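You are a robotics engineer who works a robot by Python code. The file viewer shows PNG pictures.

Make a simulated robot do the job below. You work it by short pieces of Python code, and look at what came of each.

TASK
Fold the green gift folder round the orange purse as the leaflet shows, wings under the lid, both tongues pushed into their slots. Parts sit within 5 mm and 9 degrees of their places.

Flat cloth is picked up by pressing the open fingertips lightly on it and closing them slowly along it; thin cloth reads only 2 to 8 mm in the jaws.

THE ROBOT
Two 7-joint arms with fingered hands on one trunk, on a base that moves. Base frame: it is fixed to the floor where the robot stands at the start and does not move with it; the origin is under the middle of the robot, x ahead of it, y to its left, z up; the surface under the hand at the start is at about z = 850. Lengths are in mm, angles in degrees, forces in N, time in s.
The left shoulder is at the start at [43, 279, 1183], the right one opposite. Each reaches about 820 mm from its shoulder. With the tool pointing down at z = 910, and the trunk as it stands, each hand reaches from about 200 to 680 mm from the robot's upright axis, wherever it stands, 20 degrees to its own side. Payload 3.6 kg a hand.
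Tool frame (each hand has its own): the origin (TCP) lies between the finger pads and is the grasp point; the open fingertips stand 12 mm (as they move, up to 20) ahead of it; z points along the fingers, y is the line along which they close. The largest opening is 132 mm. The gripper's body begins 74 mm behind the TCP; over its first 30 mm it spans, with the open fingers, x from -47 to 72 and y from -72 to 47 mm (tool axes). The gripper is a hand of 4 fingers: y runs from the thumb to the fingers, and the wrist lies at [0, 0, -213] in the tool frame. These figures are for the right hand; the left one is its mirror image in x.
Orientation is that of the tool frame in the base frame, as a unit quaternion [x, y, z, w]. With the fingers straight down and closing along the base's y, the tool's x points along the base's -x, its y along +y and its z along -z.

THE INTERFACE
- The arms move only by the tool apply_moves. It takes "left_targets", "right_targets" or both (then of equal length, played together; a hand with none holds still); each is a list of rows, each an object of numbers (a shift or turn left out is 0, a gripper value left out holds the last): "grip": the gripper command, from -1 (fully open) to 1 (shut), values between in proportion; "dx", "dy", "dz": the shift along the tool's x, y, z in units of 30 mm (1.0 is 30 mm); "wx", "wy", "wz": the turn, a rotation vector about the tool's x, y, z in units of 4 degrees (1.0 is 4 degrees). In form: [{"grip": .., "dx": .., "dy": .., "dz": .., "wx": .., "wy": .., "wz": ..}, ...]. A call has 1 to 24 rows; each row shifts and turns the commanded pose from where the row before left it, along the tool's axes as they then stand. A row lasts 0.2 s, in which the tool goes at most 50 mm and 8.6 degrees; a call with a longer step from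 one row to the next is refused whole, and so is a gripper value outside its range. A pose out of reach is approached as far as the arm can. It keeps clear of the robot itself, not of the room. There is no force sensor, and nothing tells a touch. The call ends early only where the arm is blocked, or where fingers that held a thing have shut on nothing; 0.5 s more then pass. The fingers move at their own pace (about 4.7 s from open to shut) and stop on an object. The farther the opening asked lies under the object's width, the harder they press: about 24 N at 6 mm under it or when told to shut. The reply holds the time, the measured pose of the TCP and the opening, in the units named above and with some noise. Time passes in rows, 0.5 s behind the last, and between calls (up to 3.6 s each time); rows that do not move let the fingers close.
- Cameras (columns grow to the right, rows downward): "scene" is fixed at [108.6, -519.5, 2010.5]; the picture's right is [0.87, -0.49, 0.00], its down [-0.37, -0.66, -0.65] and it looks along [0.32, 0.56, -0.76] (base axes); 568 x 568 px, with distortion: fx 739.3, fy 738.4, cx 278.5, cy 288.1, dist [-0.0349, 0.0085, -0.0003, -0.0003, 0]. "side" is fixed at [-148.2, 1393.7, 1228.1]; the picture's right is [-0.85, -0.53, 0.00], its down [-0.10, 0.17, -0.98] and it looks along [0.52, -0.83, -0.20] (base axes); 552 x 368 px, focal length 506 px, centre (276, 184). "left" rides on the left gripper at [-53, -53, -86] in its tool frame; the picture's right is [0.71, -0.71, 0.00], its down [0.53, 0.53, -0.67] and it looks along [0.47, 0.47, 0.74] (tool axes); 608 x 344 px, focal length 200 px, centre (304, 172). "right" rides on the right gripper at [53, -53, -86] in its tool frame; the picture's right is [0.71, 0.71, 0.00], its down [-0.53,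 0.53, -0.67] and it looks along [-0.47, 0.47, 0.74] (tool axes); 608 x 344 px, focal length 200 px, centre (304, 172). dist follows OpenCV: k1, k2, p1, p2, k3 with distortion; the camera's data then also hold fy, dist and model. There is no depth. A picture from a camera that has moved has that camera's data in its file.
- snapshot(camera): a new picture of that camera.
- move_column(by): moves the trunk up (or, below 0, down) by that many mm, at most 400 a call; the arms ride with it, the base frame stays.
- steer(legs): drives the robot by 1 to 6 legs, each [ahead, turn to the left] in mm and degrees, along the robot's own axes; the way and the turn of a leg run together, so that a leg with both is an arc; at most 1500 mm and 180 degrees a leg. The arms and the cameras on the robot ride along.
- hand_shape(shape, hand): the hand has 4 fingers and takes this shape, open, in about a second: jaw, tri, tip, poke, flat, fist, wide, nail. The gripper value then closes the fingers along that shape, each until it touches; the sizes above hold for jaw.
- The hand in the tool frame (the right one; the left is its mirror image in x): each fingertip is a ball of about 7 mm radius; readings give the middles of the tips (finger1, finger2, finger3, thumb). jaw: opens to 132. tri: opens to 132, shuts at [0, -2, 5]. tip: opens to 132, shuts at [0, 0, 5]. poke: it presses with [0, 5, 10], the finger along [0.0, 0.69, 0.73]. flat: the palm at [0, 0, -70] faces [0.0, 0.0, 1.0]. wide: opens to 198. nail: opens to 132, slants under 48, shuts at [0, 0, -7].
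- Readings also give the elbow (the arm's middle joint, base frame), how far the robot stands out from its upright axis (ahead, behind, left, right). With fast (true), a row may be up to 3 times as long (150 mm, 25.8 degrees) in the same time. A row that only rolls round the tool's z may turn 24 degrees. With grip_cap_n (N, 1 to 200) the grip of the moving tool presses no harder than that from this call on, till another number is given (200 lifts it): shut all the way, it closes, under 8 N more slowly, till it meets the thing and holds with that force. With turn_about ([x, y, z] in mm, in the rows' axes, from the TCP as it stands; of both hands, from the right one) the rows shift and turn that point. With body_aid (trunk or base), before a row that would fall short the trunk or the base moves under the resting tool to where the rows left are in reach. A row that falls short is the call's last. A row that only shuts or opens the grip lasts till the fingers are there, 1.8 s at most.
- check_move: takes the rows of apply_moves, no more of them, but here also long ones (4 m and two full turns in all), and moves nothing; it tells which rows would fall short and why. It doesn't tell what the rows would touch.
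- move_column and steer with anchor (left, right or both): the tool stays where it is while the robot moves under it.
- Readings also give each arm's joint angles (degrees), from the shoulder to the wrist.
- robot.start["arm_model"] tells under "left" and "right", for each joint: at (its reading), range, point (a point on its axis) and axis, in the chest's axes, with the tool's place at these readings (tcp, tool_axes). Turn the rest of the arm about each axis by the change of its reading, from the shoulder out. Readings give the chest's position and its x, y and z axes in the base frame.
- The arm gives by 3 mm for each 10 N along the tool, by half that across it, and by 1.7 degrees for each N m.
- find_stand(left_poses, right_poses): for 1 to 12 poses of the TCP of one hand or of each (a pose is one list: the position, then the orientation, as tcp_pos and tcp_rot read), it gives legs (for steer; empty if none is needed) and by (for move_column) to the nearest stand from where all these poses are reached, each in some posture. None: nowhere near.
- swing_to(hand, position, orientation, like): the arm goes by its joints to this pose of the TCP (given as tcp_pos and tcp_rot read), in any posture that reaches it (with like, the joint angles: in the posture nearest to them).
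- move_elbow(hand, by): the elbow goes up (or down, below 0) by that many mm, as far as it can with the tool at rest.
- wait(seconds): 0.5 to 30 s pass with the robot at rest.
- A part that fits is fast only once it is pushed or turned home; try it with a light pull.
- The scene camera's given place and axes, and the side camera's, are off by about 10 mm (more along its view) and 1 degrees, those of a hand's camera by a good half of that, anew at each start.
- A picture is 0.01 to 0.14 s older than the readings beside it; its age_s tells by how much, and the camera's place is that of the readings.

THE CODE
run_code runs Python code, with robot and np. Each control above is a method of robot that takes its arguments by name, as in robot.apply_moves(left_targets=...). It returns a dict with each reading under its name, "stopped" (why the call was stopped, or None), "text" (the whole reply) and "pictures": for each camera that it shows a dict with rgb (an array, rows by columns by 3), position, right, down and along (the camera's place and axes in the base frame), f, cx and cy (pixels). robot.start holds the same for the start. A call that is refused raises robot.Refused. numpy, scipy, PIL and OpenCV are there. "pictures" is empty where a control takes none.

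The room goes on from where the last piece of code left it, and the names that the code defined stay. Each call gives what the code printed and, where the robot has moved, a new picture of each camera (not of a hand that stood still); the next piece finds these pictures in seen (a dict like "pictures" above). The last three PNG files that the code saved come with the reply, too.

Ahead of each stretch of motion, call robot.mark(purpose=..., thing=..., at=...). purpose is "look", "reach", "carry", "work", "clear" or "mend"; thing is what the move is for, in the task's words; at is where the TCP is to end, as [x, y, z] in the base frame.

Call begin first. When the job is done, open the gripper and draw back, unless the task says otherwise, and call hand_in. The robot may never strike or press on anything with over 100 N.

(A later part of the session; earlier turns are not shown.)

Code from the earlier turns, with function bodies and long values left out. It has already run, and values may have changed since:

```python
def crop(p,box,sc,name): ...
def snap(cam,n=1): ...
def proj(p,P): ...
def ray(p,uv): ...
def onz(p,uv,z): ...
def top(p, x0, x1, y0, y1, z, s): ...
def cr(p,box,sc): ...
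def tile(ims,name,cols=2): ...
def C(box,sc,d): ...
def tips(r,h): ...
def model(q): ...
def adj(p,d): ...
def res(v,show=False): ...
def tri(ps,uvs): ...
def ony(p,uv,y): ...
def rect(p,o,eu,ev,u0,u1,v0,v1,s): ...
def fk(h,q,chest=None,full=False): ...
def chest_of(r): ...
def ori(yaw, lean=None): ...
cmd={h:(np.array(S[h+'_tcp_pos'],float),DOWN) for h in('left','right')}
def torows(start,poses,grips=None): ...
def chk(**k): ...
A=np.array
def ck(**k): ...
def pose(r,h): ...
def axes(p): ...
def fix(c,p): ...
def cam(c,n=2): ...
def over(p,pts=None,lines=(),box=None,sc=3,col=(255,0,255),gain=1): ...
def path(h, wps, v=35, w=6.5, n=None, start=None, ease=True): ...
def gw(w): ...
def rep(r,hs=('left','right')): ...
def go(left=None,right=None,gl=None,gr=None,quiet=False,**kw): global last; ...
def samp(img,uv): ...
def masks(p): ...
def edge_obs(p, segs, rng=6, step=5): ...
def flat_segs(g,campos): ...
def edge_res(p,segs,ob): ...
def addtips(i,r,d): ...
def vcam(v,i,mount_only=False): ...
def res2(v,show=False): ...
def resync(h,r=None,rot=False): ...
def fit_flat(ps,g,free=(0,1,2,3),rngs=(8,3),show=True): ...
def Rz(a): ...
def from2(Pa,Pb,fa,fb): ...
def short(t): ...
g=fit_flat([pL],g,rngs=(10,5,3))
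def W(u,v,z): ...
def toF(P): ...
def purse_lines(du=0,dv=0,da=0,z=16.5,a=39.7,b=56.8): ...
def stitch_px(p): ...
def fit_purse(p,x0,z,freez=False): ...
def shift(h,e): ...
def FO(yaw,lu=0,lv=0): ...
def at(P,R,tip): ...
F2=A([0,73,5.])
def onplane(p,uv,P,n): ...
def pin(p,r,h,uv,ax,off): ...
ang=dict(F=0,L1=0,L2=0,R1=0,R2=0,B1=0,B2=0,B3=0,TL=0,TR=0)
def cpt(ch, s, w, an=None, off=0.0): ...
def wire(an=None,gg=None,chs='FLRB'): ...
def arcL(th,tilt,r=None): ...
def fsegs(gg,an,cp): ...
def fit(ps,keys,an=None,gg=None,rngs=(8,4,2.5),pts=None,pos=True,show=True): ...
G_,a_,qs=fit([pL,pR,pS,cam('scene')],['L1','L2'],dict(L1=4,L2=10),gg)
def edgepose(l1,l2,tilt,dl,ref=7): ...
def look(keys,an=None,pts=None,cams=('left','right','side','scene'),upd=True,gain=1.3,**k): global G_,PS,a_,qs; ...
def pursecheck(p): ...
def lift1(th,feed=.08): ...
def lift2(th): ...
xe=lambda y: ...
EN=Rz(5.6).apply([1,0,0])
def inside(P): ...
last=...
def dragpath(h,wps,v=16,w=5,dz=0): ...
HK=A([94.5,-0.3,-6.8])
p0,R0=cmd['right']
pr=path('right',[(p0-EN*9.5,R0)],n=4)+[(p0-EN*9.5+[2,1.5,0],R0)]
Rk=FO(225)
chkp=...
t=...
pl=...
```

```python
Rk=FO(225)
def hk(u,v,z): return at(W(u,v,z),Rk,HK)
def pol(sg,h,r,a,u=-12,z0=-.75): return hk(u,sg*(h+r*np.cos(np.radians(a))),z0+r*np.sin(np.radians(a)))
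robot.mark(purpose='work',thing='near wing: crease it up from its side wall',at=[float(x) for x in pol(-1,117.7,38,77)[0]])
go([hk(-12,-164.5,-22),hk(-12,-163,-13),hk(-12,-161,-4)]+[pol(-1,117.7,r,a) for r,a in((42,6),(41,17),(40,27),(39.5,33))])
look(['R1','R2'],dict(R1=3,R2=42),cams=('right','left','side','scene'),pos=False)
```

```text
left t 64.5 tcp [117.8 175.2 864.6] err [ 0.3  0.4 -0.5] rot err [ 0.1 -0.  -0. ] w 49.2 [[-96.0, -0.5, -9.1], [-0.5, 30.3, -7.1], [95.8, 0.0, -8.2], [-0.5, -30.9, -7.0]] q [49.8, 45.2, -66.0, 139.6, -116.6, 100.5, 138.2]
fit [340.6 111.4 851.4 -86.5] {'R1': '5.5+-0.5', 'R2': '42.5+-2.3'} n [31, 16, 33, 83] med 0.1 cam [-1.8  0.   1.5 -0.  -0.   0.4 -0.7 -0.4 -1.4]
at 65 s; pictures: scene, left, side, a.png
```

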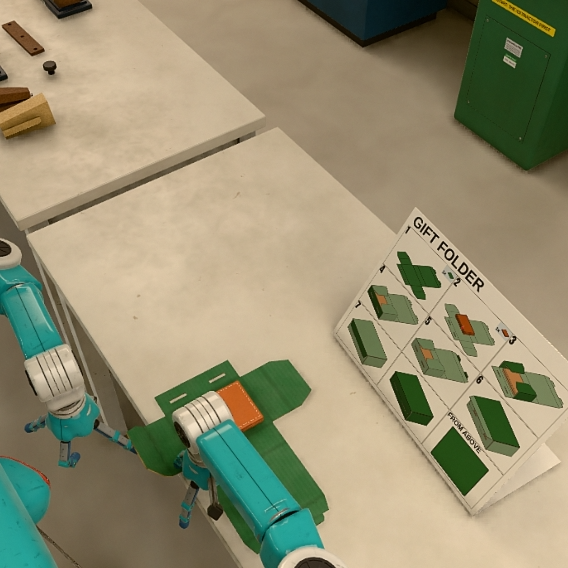

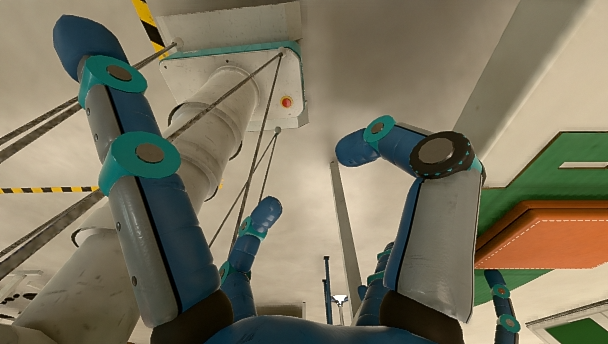

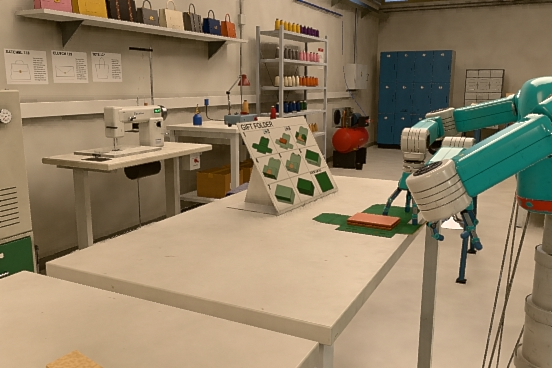

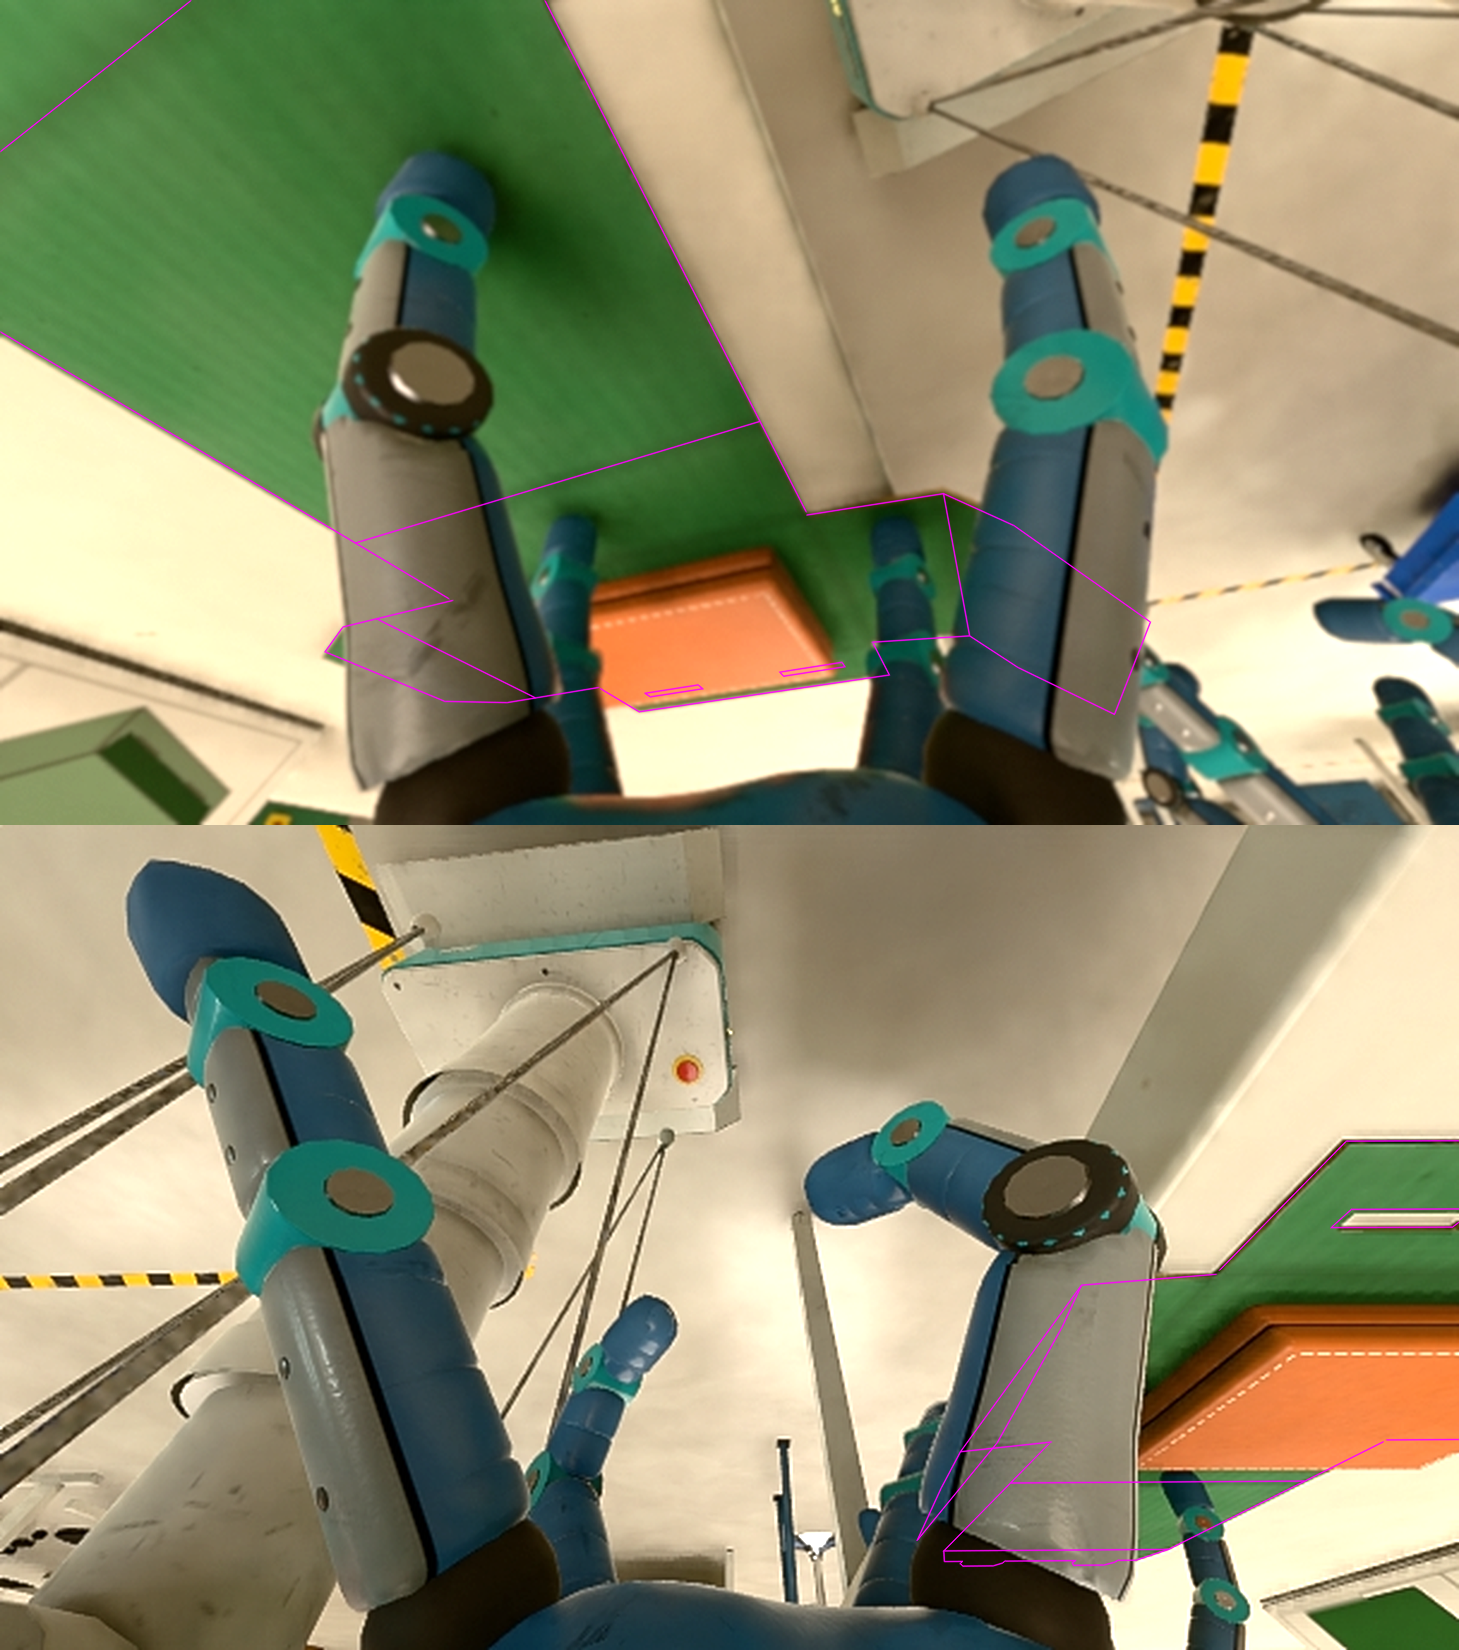

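```python
go([pol(-1,117.7,r,a) for r,a in((39,40),(38.5,51),(38,63),(38,74),(38,83),(38,88))])
look(['R1','R2'],dict(R1=0,R2=98),cams=('right','left','side','scene'),pos=False); print(toF(tips(last,'left'))[2].round(1))
tile([over(qs[2],lines=wire(chs='R'),box=(370,190,460,250),sc=8),over(qs[3],lines=wire(chs='R'),box=(120,400,220,490),sc=7)],'b.png')
```

```text
left t 66.7 tcp [151.2 179.3 879.5] err [ 1.6  1.3 -2.3] rot err [ 0.1 -0.  -0. ] w 49.2 [[-95.3, 0.7, -8.3], [-0.5, 30.3, -7.1], [101.4, -0.4, -14.9], [-0.5, -30.9, -7.0]] q [52.8, 45.8, -62.5, 134.9, -112.0, 100.0, 133.9]
fit [339.8 111.4 851.5 -86.5] {'R1': '1.5+-1.5', 'R2': '98.0+-40.0'} n [26, 25, 30, 82] med 0.09 cam [-0.2  0.7 -0.6 -0.6 -0.2  0.4 -1.5 -0.4 -1.3]
[  -8.3 -111.7   42.8]
at 67 s; pictures: scene, left, side, a.png, b.png
```

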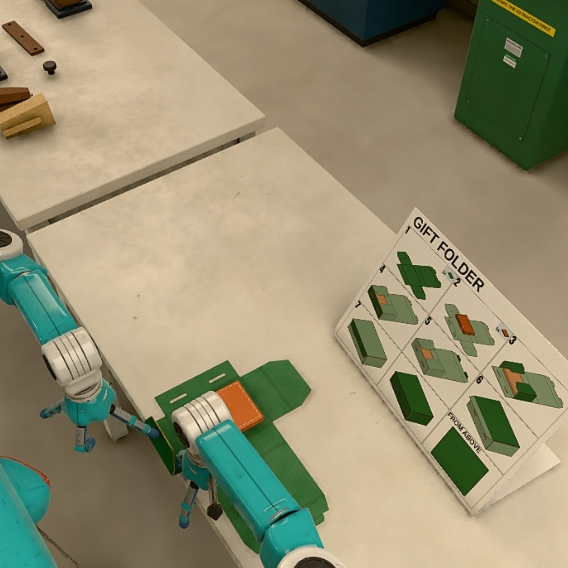

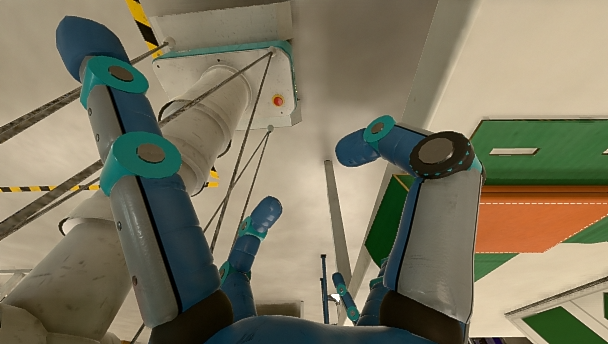

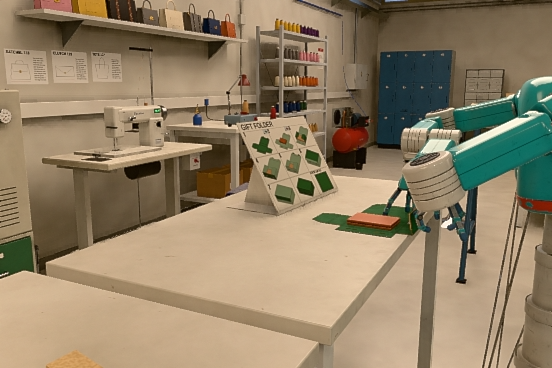

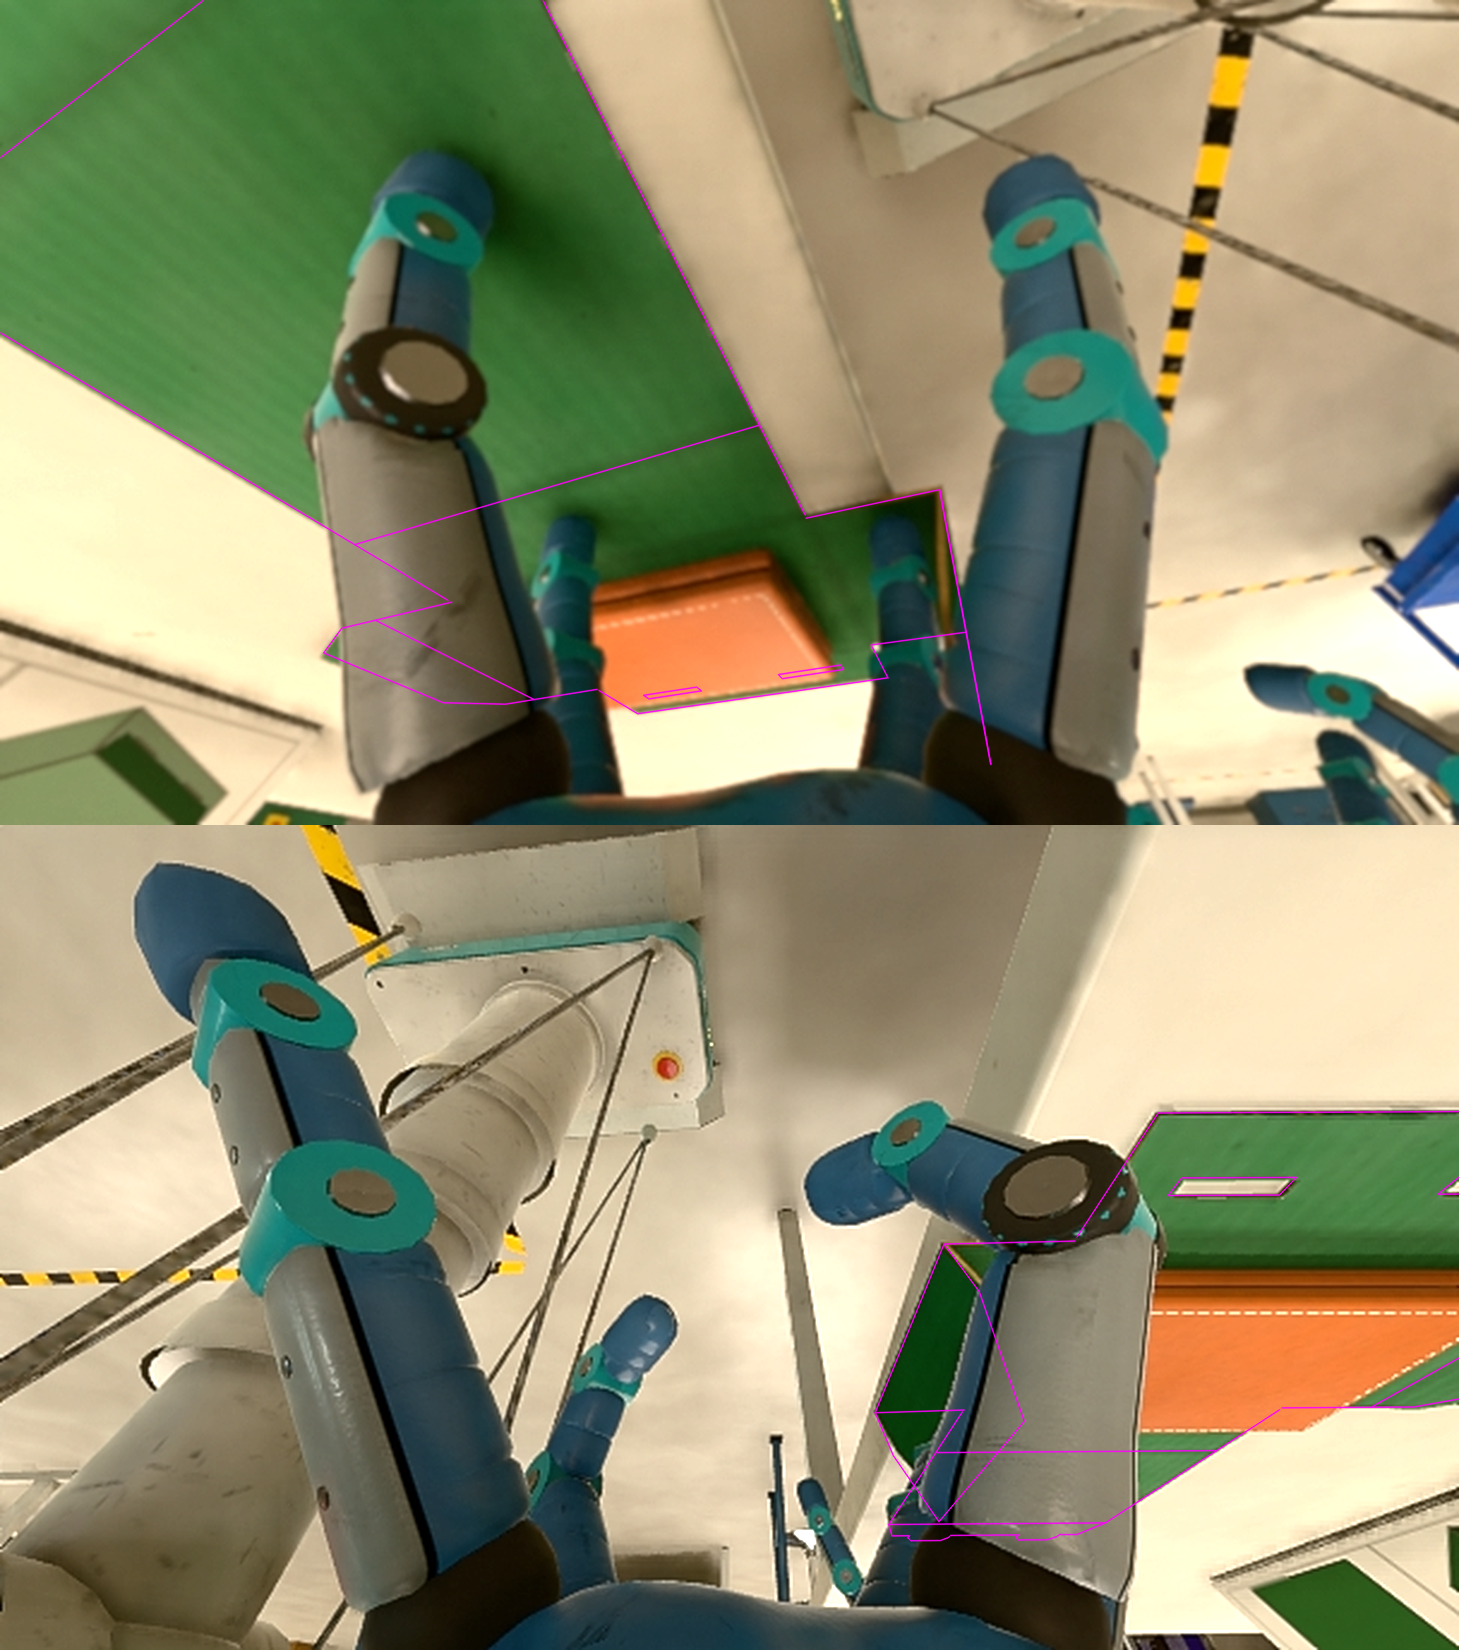

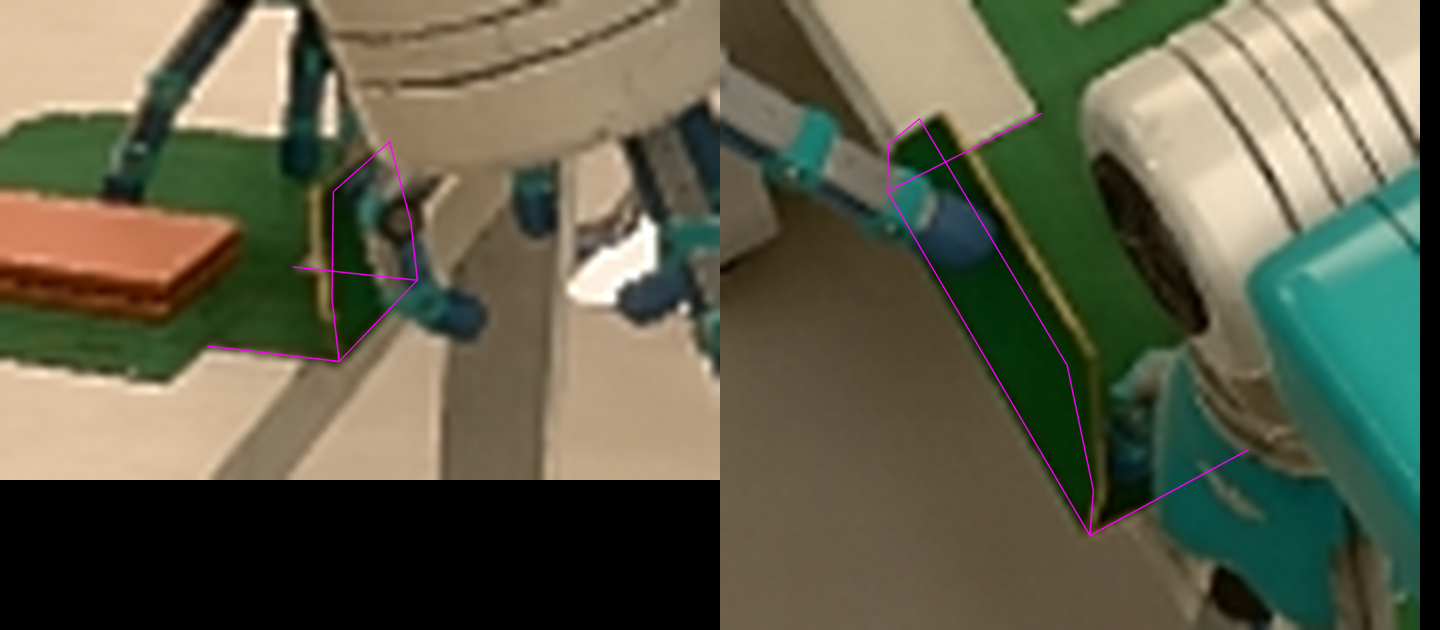

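```python
fit(PS,['R1','R2'],dict(R2=105),pts=[(3,'R',169.5,-38.3,(120+220/7,400+114/7)),(3,'R',169.5,38.3,(120+374/7,400+357/7)),(2,'R',169.5,-38.3,(370+314/8,190+187/8))],pos=False)
go(path('left',[hk(-12,-135,33),hk(-12,-146,18)],n=5))
look(['R1','R2'],dict(R1=0,R2=88),cams=('right','left','side','scene'),pos=False); print(toF(tips(last,'left'))[2].round(1))
tile([over(qs[2],lines=wire(chs='R'),box=(370,190,460,250),sc=8),over(qs[3],lines=wire(chs='R'),box=(120,400,220,490),sc=7)],'b.png')
```

```text
fit [339.8 111.4 851.5 -86.5] {'R1': '1.3+-1.3', 'R2': '104.6+-1.7'} n [27, 24, 30, 82] med 0.09 cam [-0.2  0.6 -0.6 -0.8 -0.2  0.4 -1.5 -0.4 -1.4]
left t 68.2 tcp [122.3 176.6 861.2] err [ 0.4  0.2 -1.5] rot err [ 0.1 -0.  -0. ] w 49.2 [[-95.3, 0.7, -8.3], [-0.5, 30.3, -7.1], [96.3, -0.1, -9.1], [-0.5, -30.9, -7.0]] q [49.4, 45.3, -65.8, 138.6, -117.0, 100.1, 137.1]
fit [339.9 111.5 851.8 -86.5] {'R1': '0.9+-0.6', 'R2': '88.0+-40.0'} n [35, 18, 31, 84] med 0.11 cam [-3.   1.6  0.4 -0.5 -0.2  0.8 -1.4 -0.4 -0.9]
[ -10.6 -144.6   18.4]
at 68 s; pictures: scene, left, side, a.png, b.png
```

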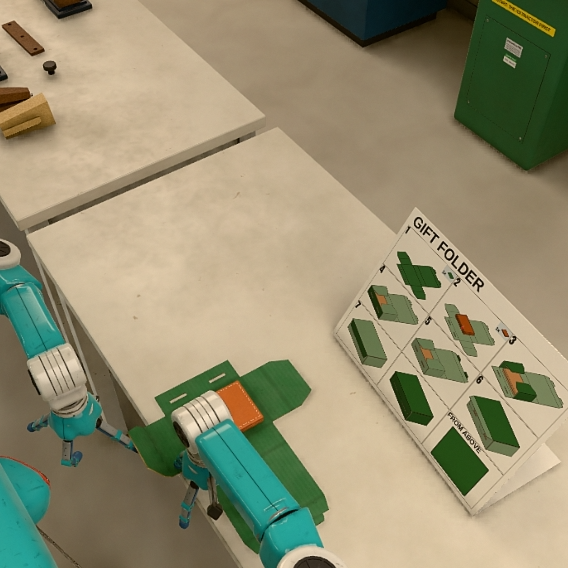

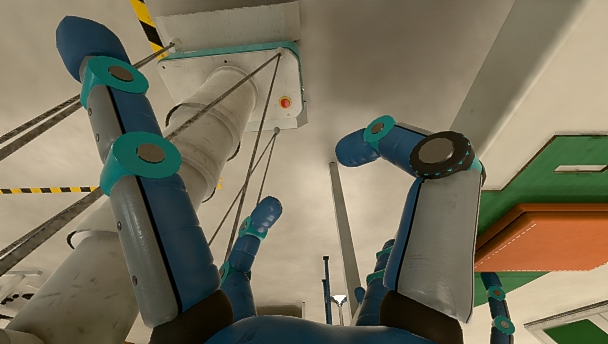

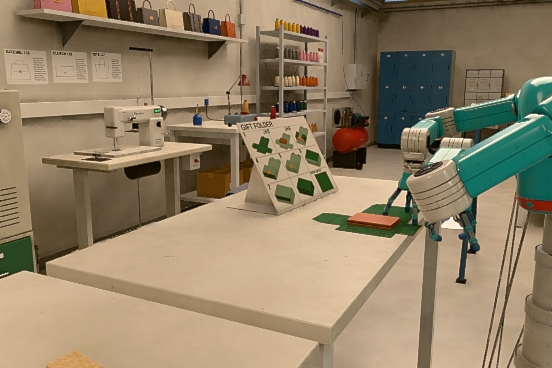

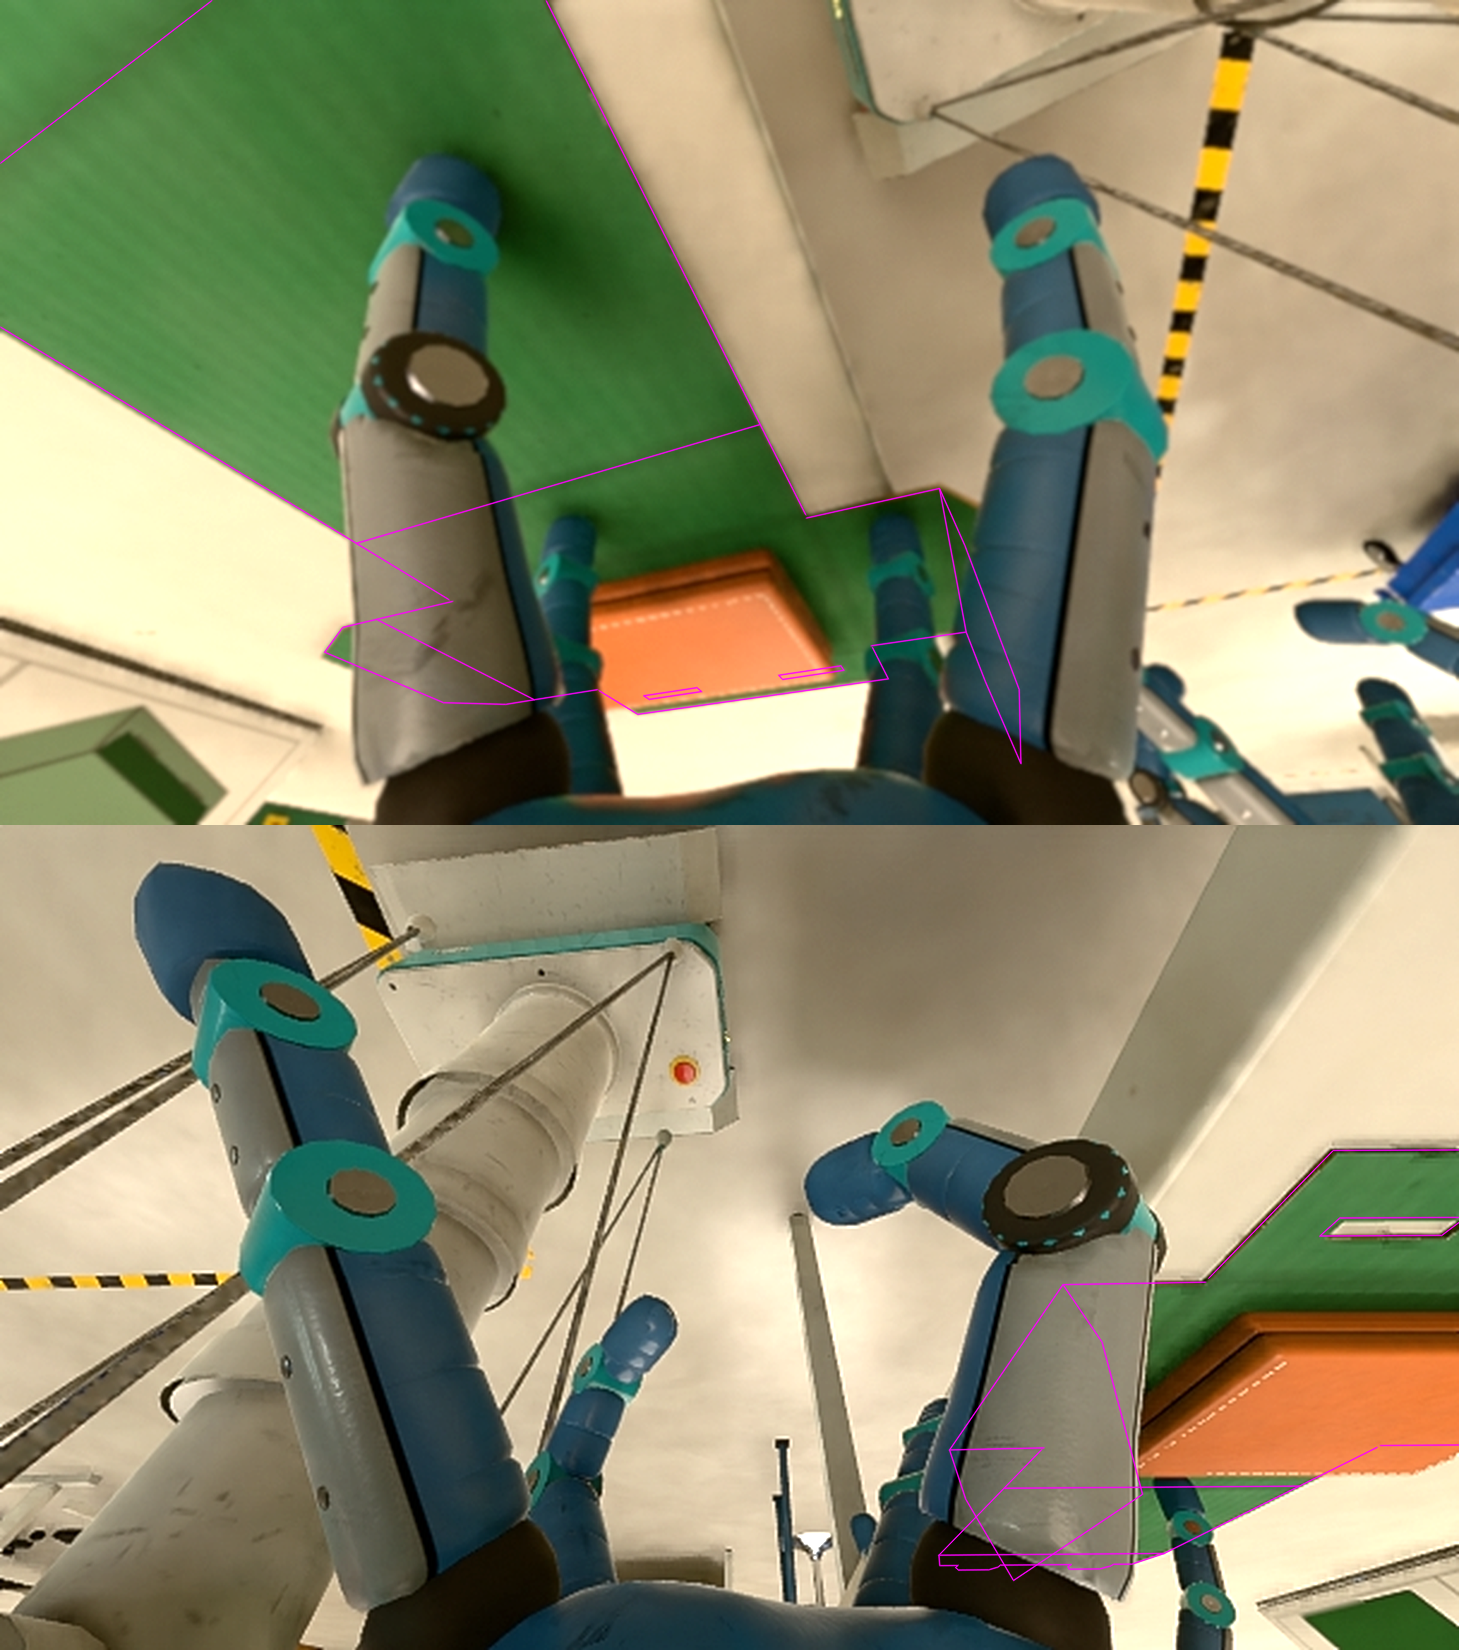

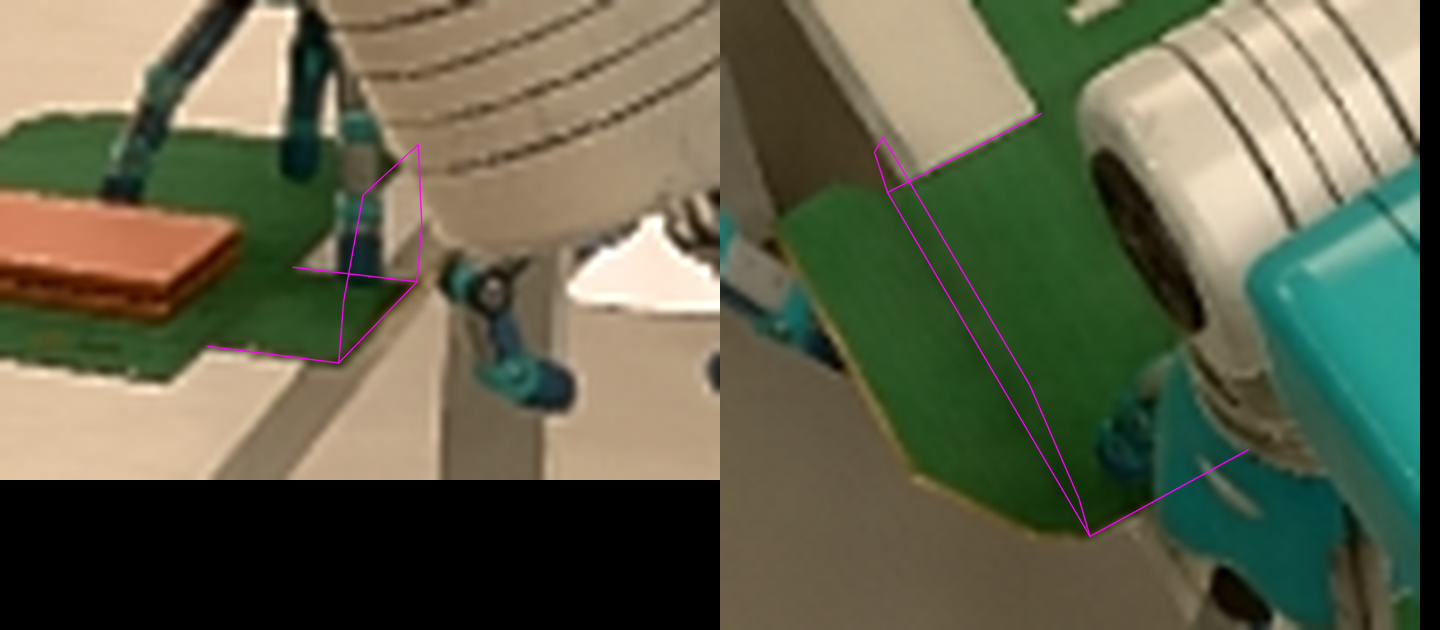

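```python
fit(PS,['R1','R2'],dict(R2=48),pts=[(3,'R',169.5,-38.3,(120+57/7,400+222/7)),(3,'R',169.5,38.3,(120+195/7,400+478/7))],pos=False)
go(path('left',[hk(-12,-155,3),hk(-12,-160,-12)],n=4))
PS=[cam(c) for c in('right','left','side','scene')]; print(toF(tips(last,'left'))[2].round(1))
tile([over(PS[3],lines=wire(dict(R2=a),chs='R'),box=(110,400,220,490),sc=7) for a in(20,40)],'b.png')
```

```text
fit [340.  111.6 851.8 -86.5] {'R1': '0.9+-0.5', 'R2': '51.2+-1.2'} n [38, 18, 35, 84] med 0.12 cam [-2.9  1.7  0.4  0.1 -0.1  0.8 -1.4 -0.3 -0.8]
left t 69.5 tcp [108.8 175.9 832.6] err [ 0.7  0.2 -0.4] rot err [ 0.1 -0.  -0. ] w 49.2 [[-95.3, 0.7, -8.3], [-0.5, 30.3, -7.1], [96.3, -0.1, -9.1], [-0.5, -30.9, -7.0]] q [45.6, 45.0, -69.7, 138.3, -123.4, 98.3, 136.7]
[ -10.8 -158.1  -10.2]
at 70 s; pictures: scene, left, side, b.png
```

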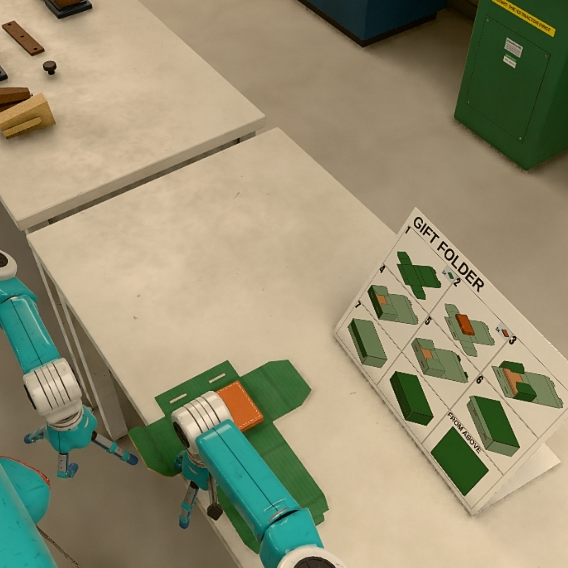

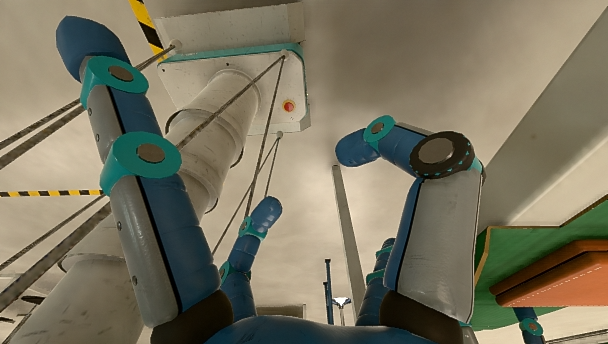

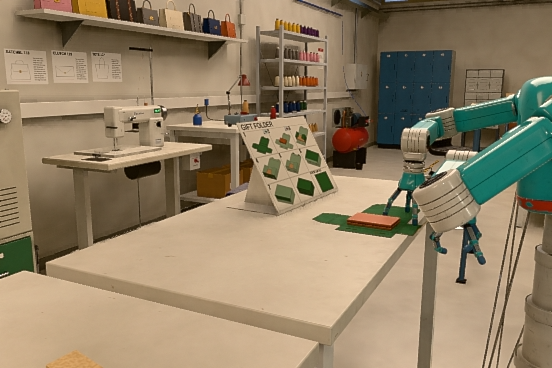

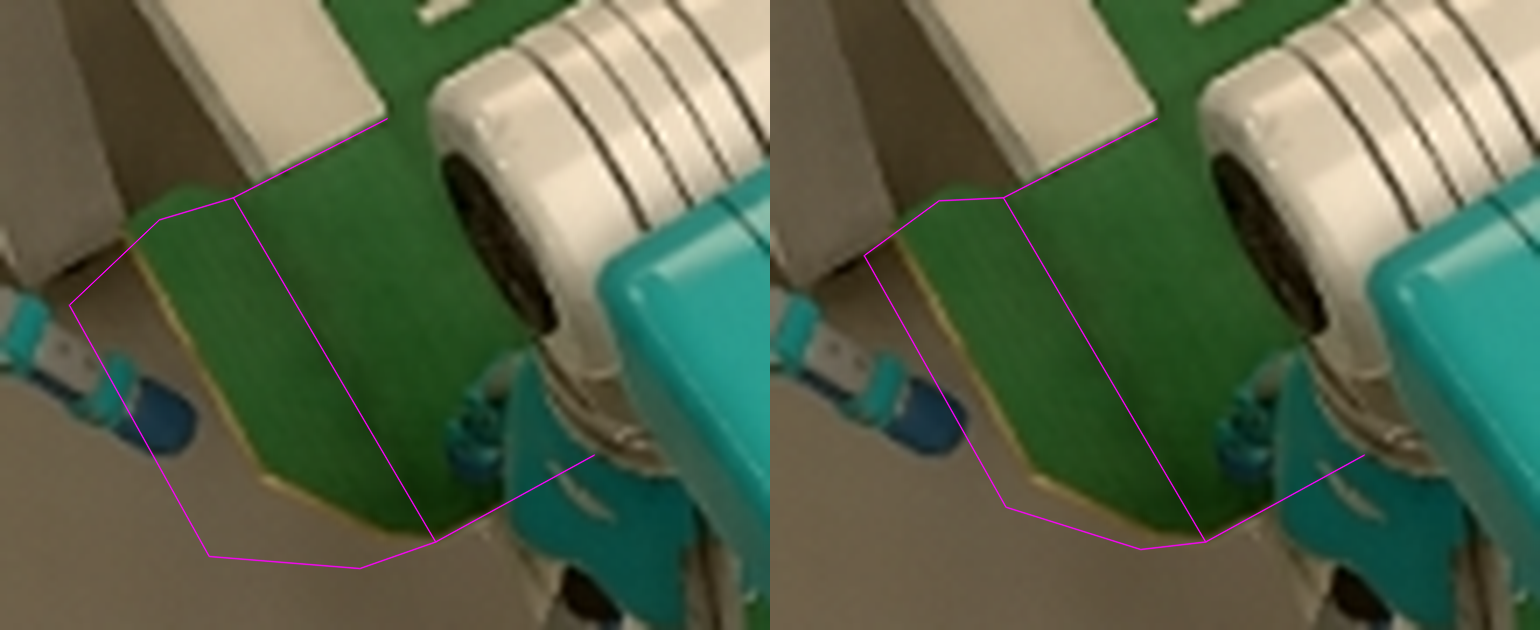

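```python
ang.update(R1=0.5,R2=51); g[:4]=[339.7,111.2,851.3,-86.5]
Rk=FO(225); Rh=FO(90,lu=6.7); p0,R0=cmd['right']
pr=path('right',[(p0+[0,0,14],R0),at(W(40,-85,31),FO(106,lu=2),F2),at(W(31,28,31),Rh,F2),at(W(30,30,19.6),Rh,F2)],v=16)
pl=path('left',[hk(-14,-135,-22),hk(-14,-119,-24)],n=len(pr))
t=ck(left=pl,right=pr); print(t)
if t.startswith('every'):
    robot.mark(purpose='reach',thing='purse, to hold it down (right hand); near side wall from below (left hand)',at=[float(x) for x in pr[-1][0]])
    go(pl,pr); look([],cams=('right','left','side','scene')); print(toF(tips(last,'right')).round(1).tolist(),toF(tips(last,'left'))[2].round(1), inside(g[:3]))
```

```text
every row is in reach
left t 72.2 tcp [148.5 181.3 820.6] err [-0.6  1.   0.1] rot err [ 0.   0.1 -0.1] w 49.2 [[-95.3, 0.7, -8.3], [-0.5, 30.3, -7.1], [96.3, -0.1, -9.1], [-0.5, -30.9, -7.0]] q [47.0, 45.1, -68.3, 129.8, -121.9, 94.3, 128.8]
right t 72.2 tcp [378.   10.4 871.9] err [2.1 0.3 4.6] rot err [-0.2  0.   0.2] w 131.7 [[72.3, 0.3, 5.0], [-0.5, 72.4, 5.4], [-72.2, -0.4, 4.8], [0.3, -73.1, 4.3]] q [73.4, 24.1, -69.7, 77.7, 77.6, -81.0, -19.7]
fit [341.5 111.7 851.4 -86.4] {} n [95, 7, 35, 67] med 0.13 cam [ 0.1 -0.   1.9  0.7  0.1  0.5  0.5  0.4 -2.4]
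[[102.6, -42.2, 15.5], [30.8, 30.5, 23.3], [103.0, 102.3, 15.6], [175.5, 30.0, 7.9]] [ -13.3 -120.3  -21.9] 104.61814625180362
at 72 s; pictures: scene, right, left, side, a.png
```

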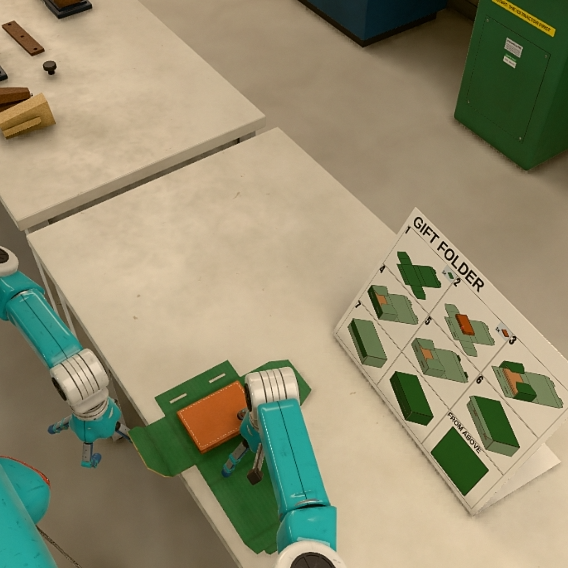

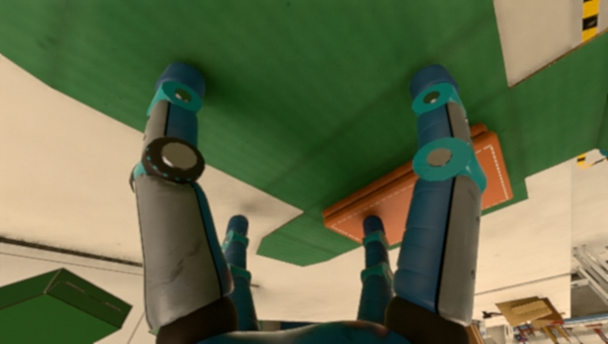

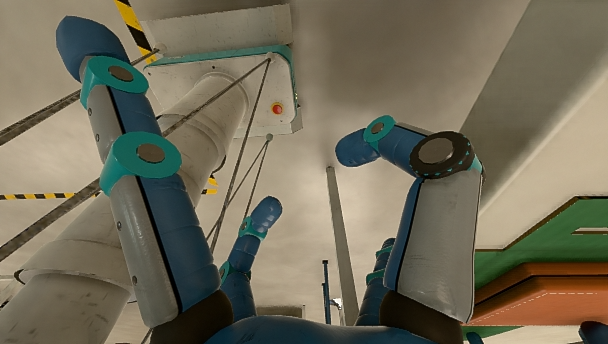

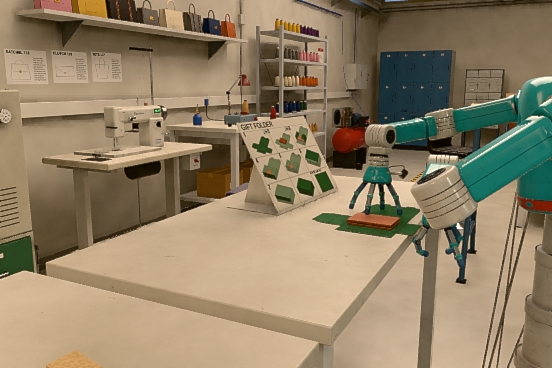

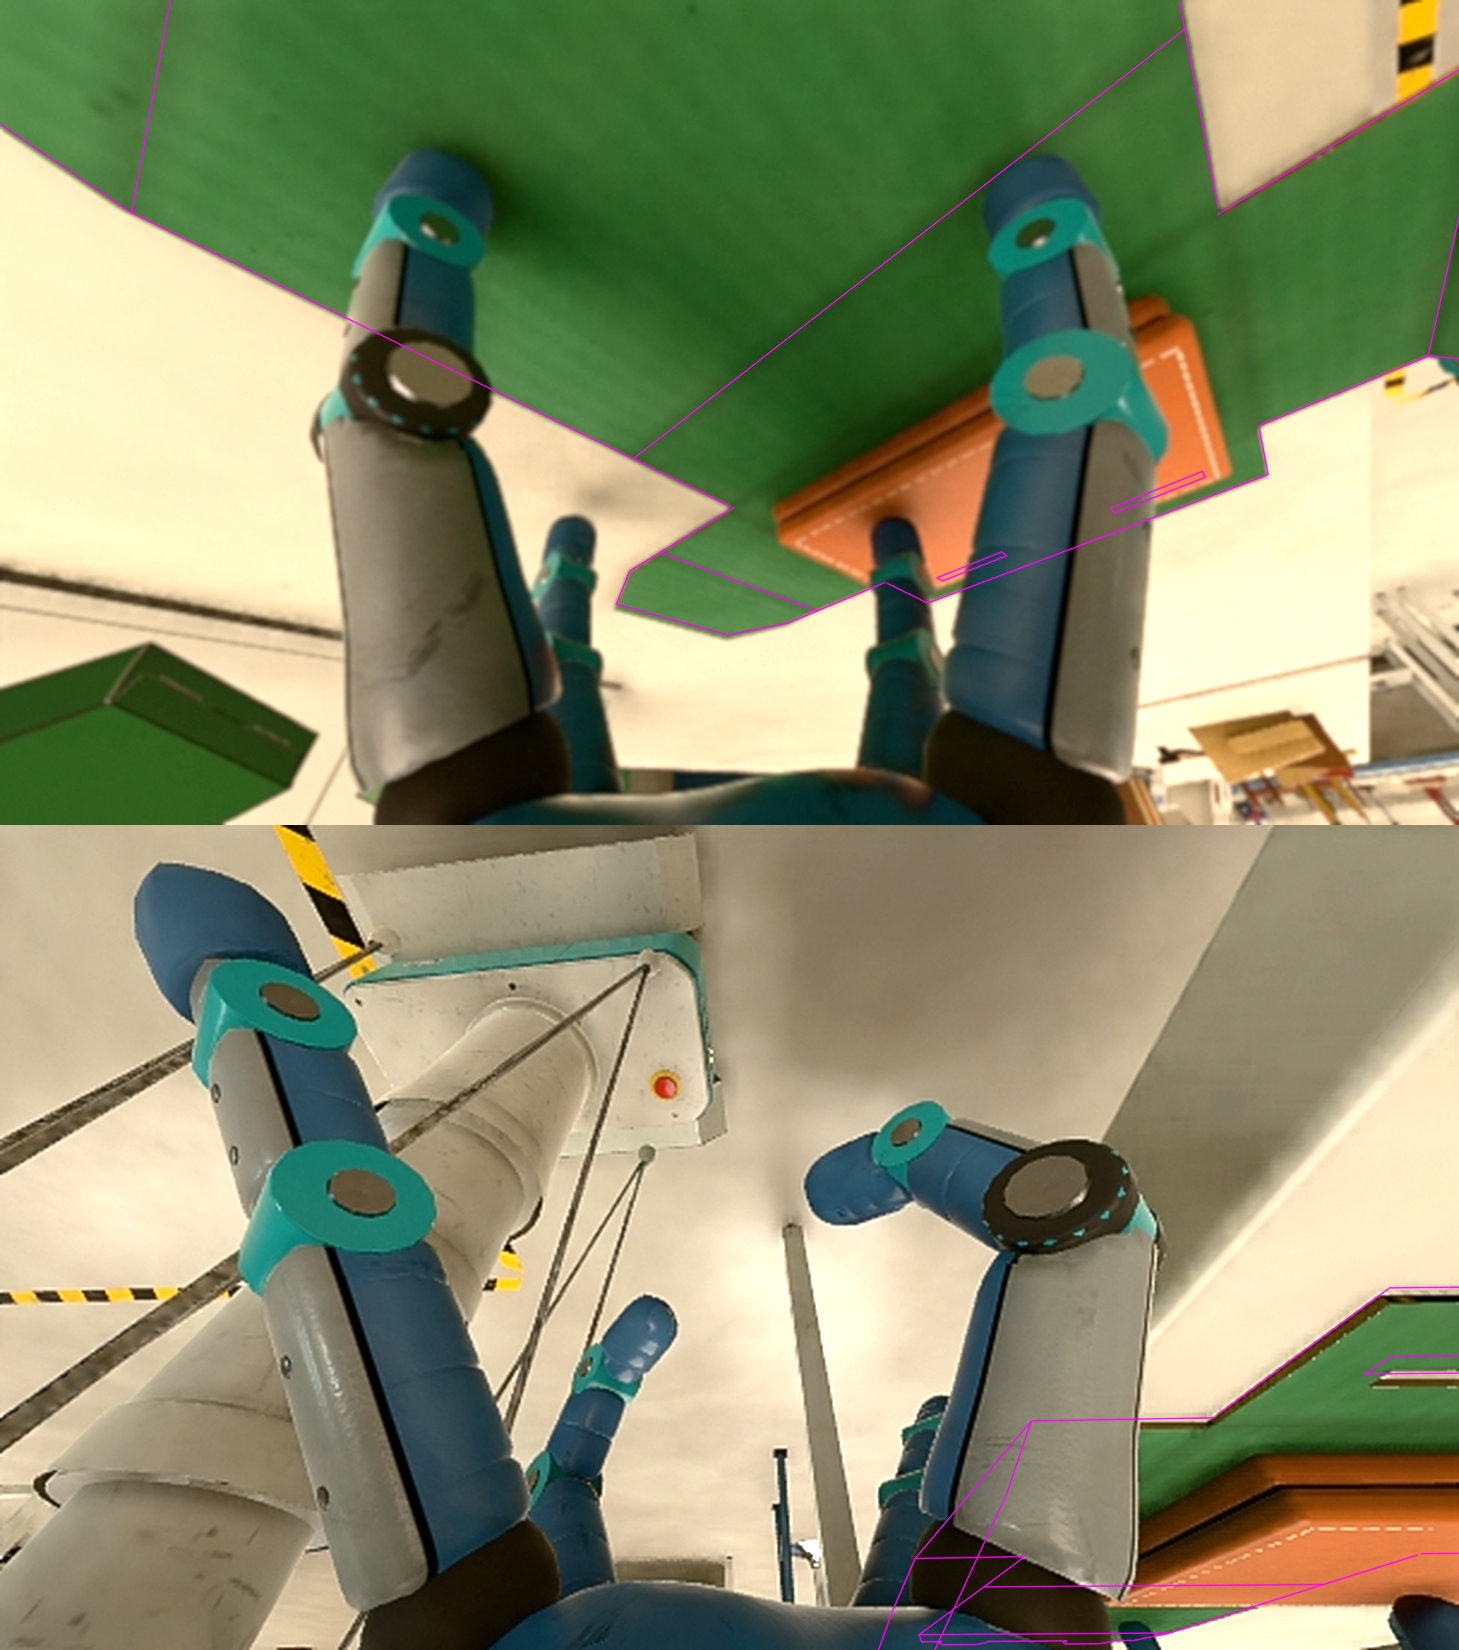

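```python
HK=A([96.0,-0.2,-8.7]); g[:2]=[340.8,111.4]; Rk=FO(225)
robot.mark(purpose='work',thing='near side wall with its wing: fold up and over the purse',at=[float(x) for x in pol(-1,75.2,34,119,-14)[0]])
go([hk(-14,v,z) for v,z in((-118,-19),(-117,-11),(-116.5,-2),(-115,6),(-110,13),(-103,21))]+[pol(-1,75.2,33,a,-14) for a in(52,60)])
look(['R1','R2'],dict(R1=74,R2=51),cams=('right','left','side','scene'),pos=False); print(toF(tips(last,'left'))[2].round(1))
```

```text
left t 74.3 tcp [176.8 186.2 868.7] err [ 0.5  3.1 -1.9] rot err [ 0.1  0.2 -0.1] w 49.2 [[-95.3, 0.7, -8.3], [-0.5, 30.3, -7.1], [92.0, 0.2, -5.6], [-0.5, -30.9, -7.0]] q [53.5, 46.2, -63.2, 129.0, -112.2, 97.2, 128.1]
fit [348.8 113.5 853.  -89.2] {'R1': '52.7+-0.4', 'R2': '-668.1+-2.2'} n [79, 13, 25, 59] med 0.2 cam [ 0.4  0.6  2.  -0.5  0.3 -0.5 -1.2  1.  -3.4]
[ -12.8 -103.2   21. ]
at 75 s; pictures: scene, left, side, a.png
```

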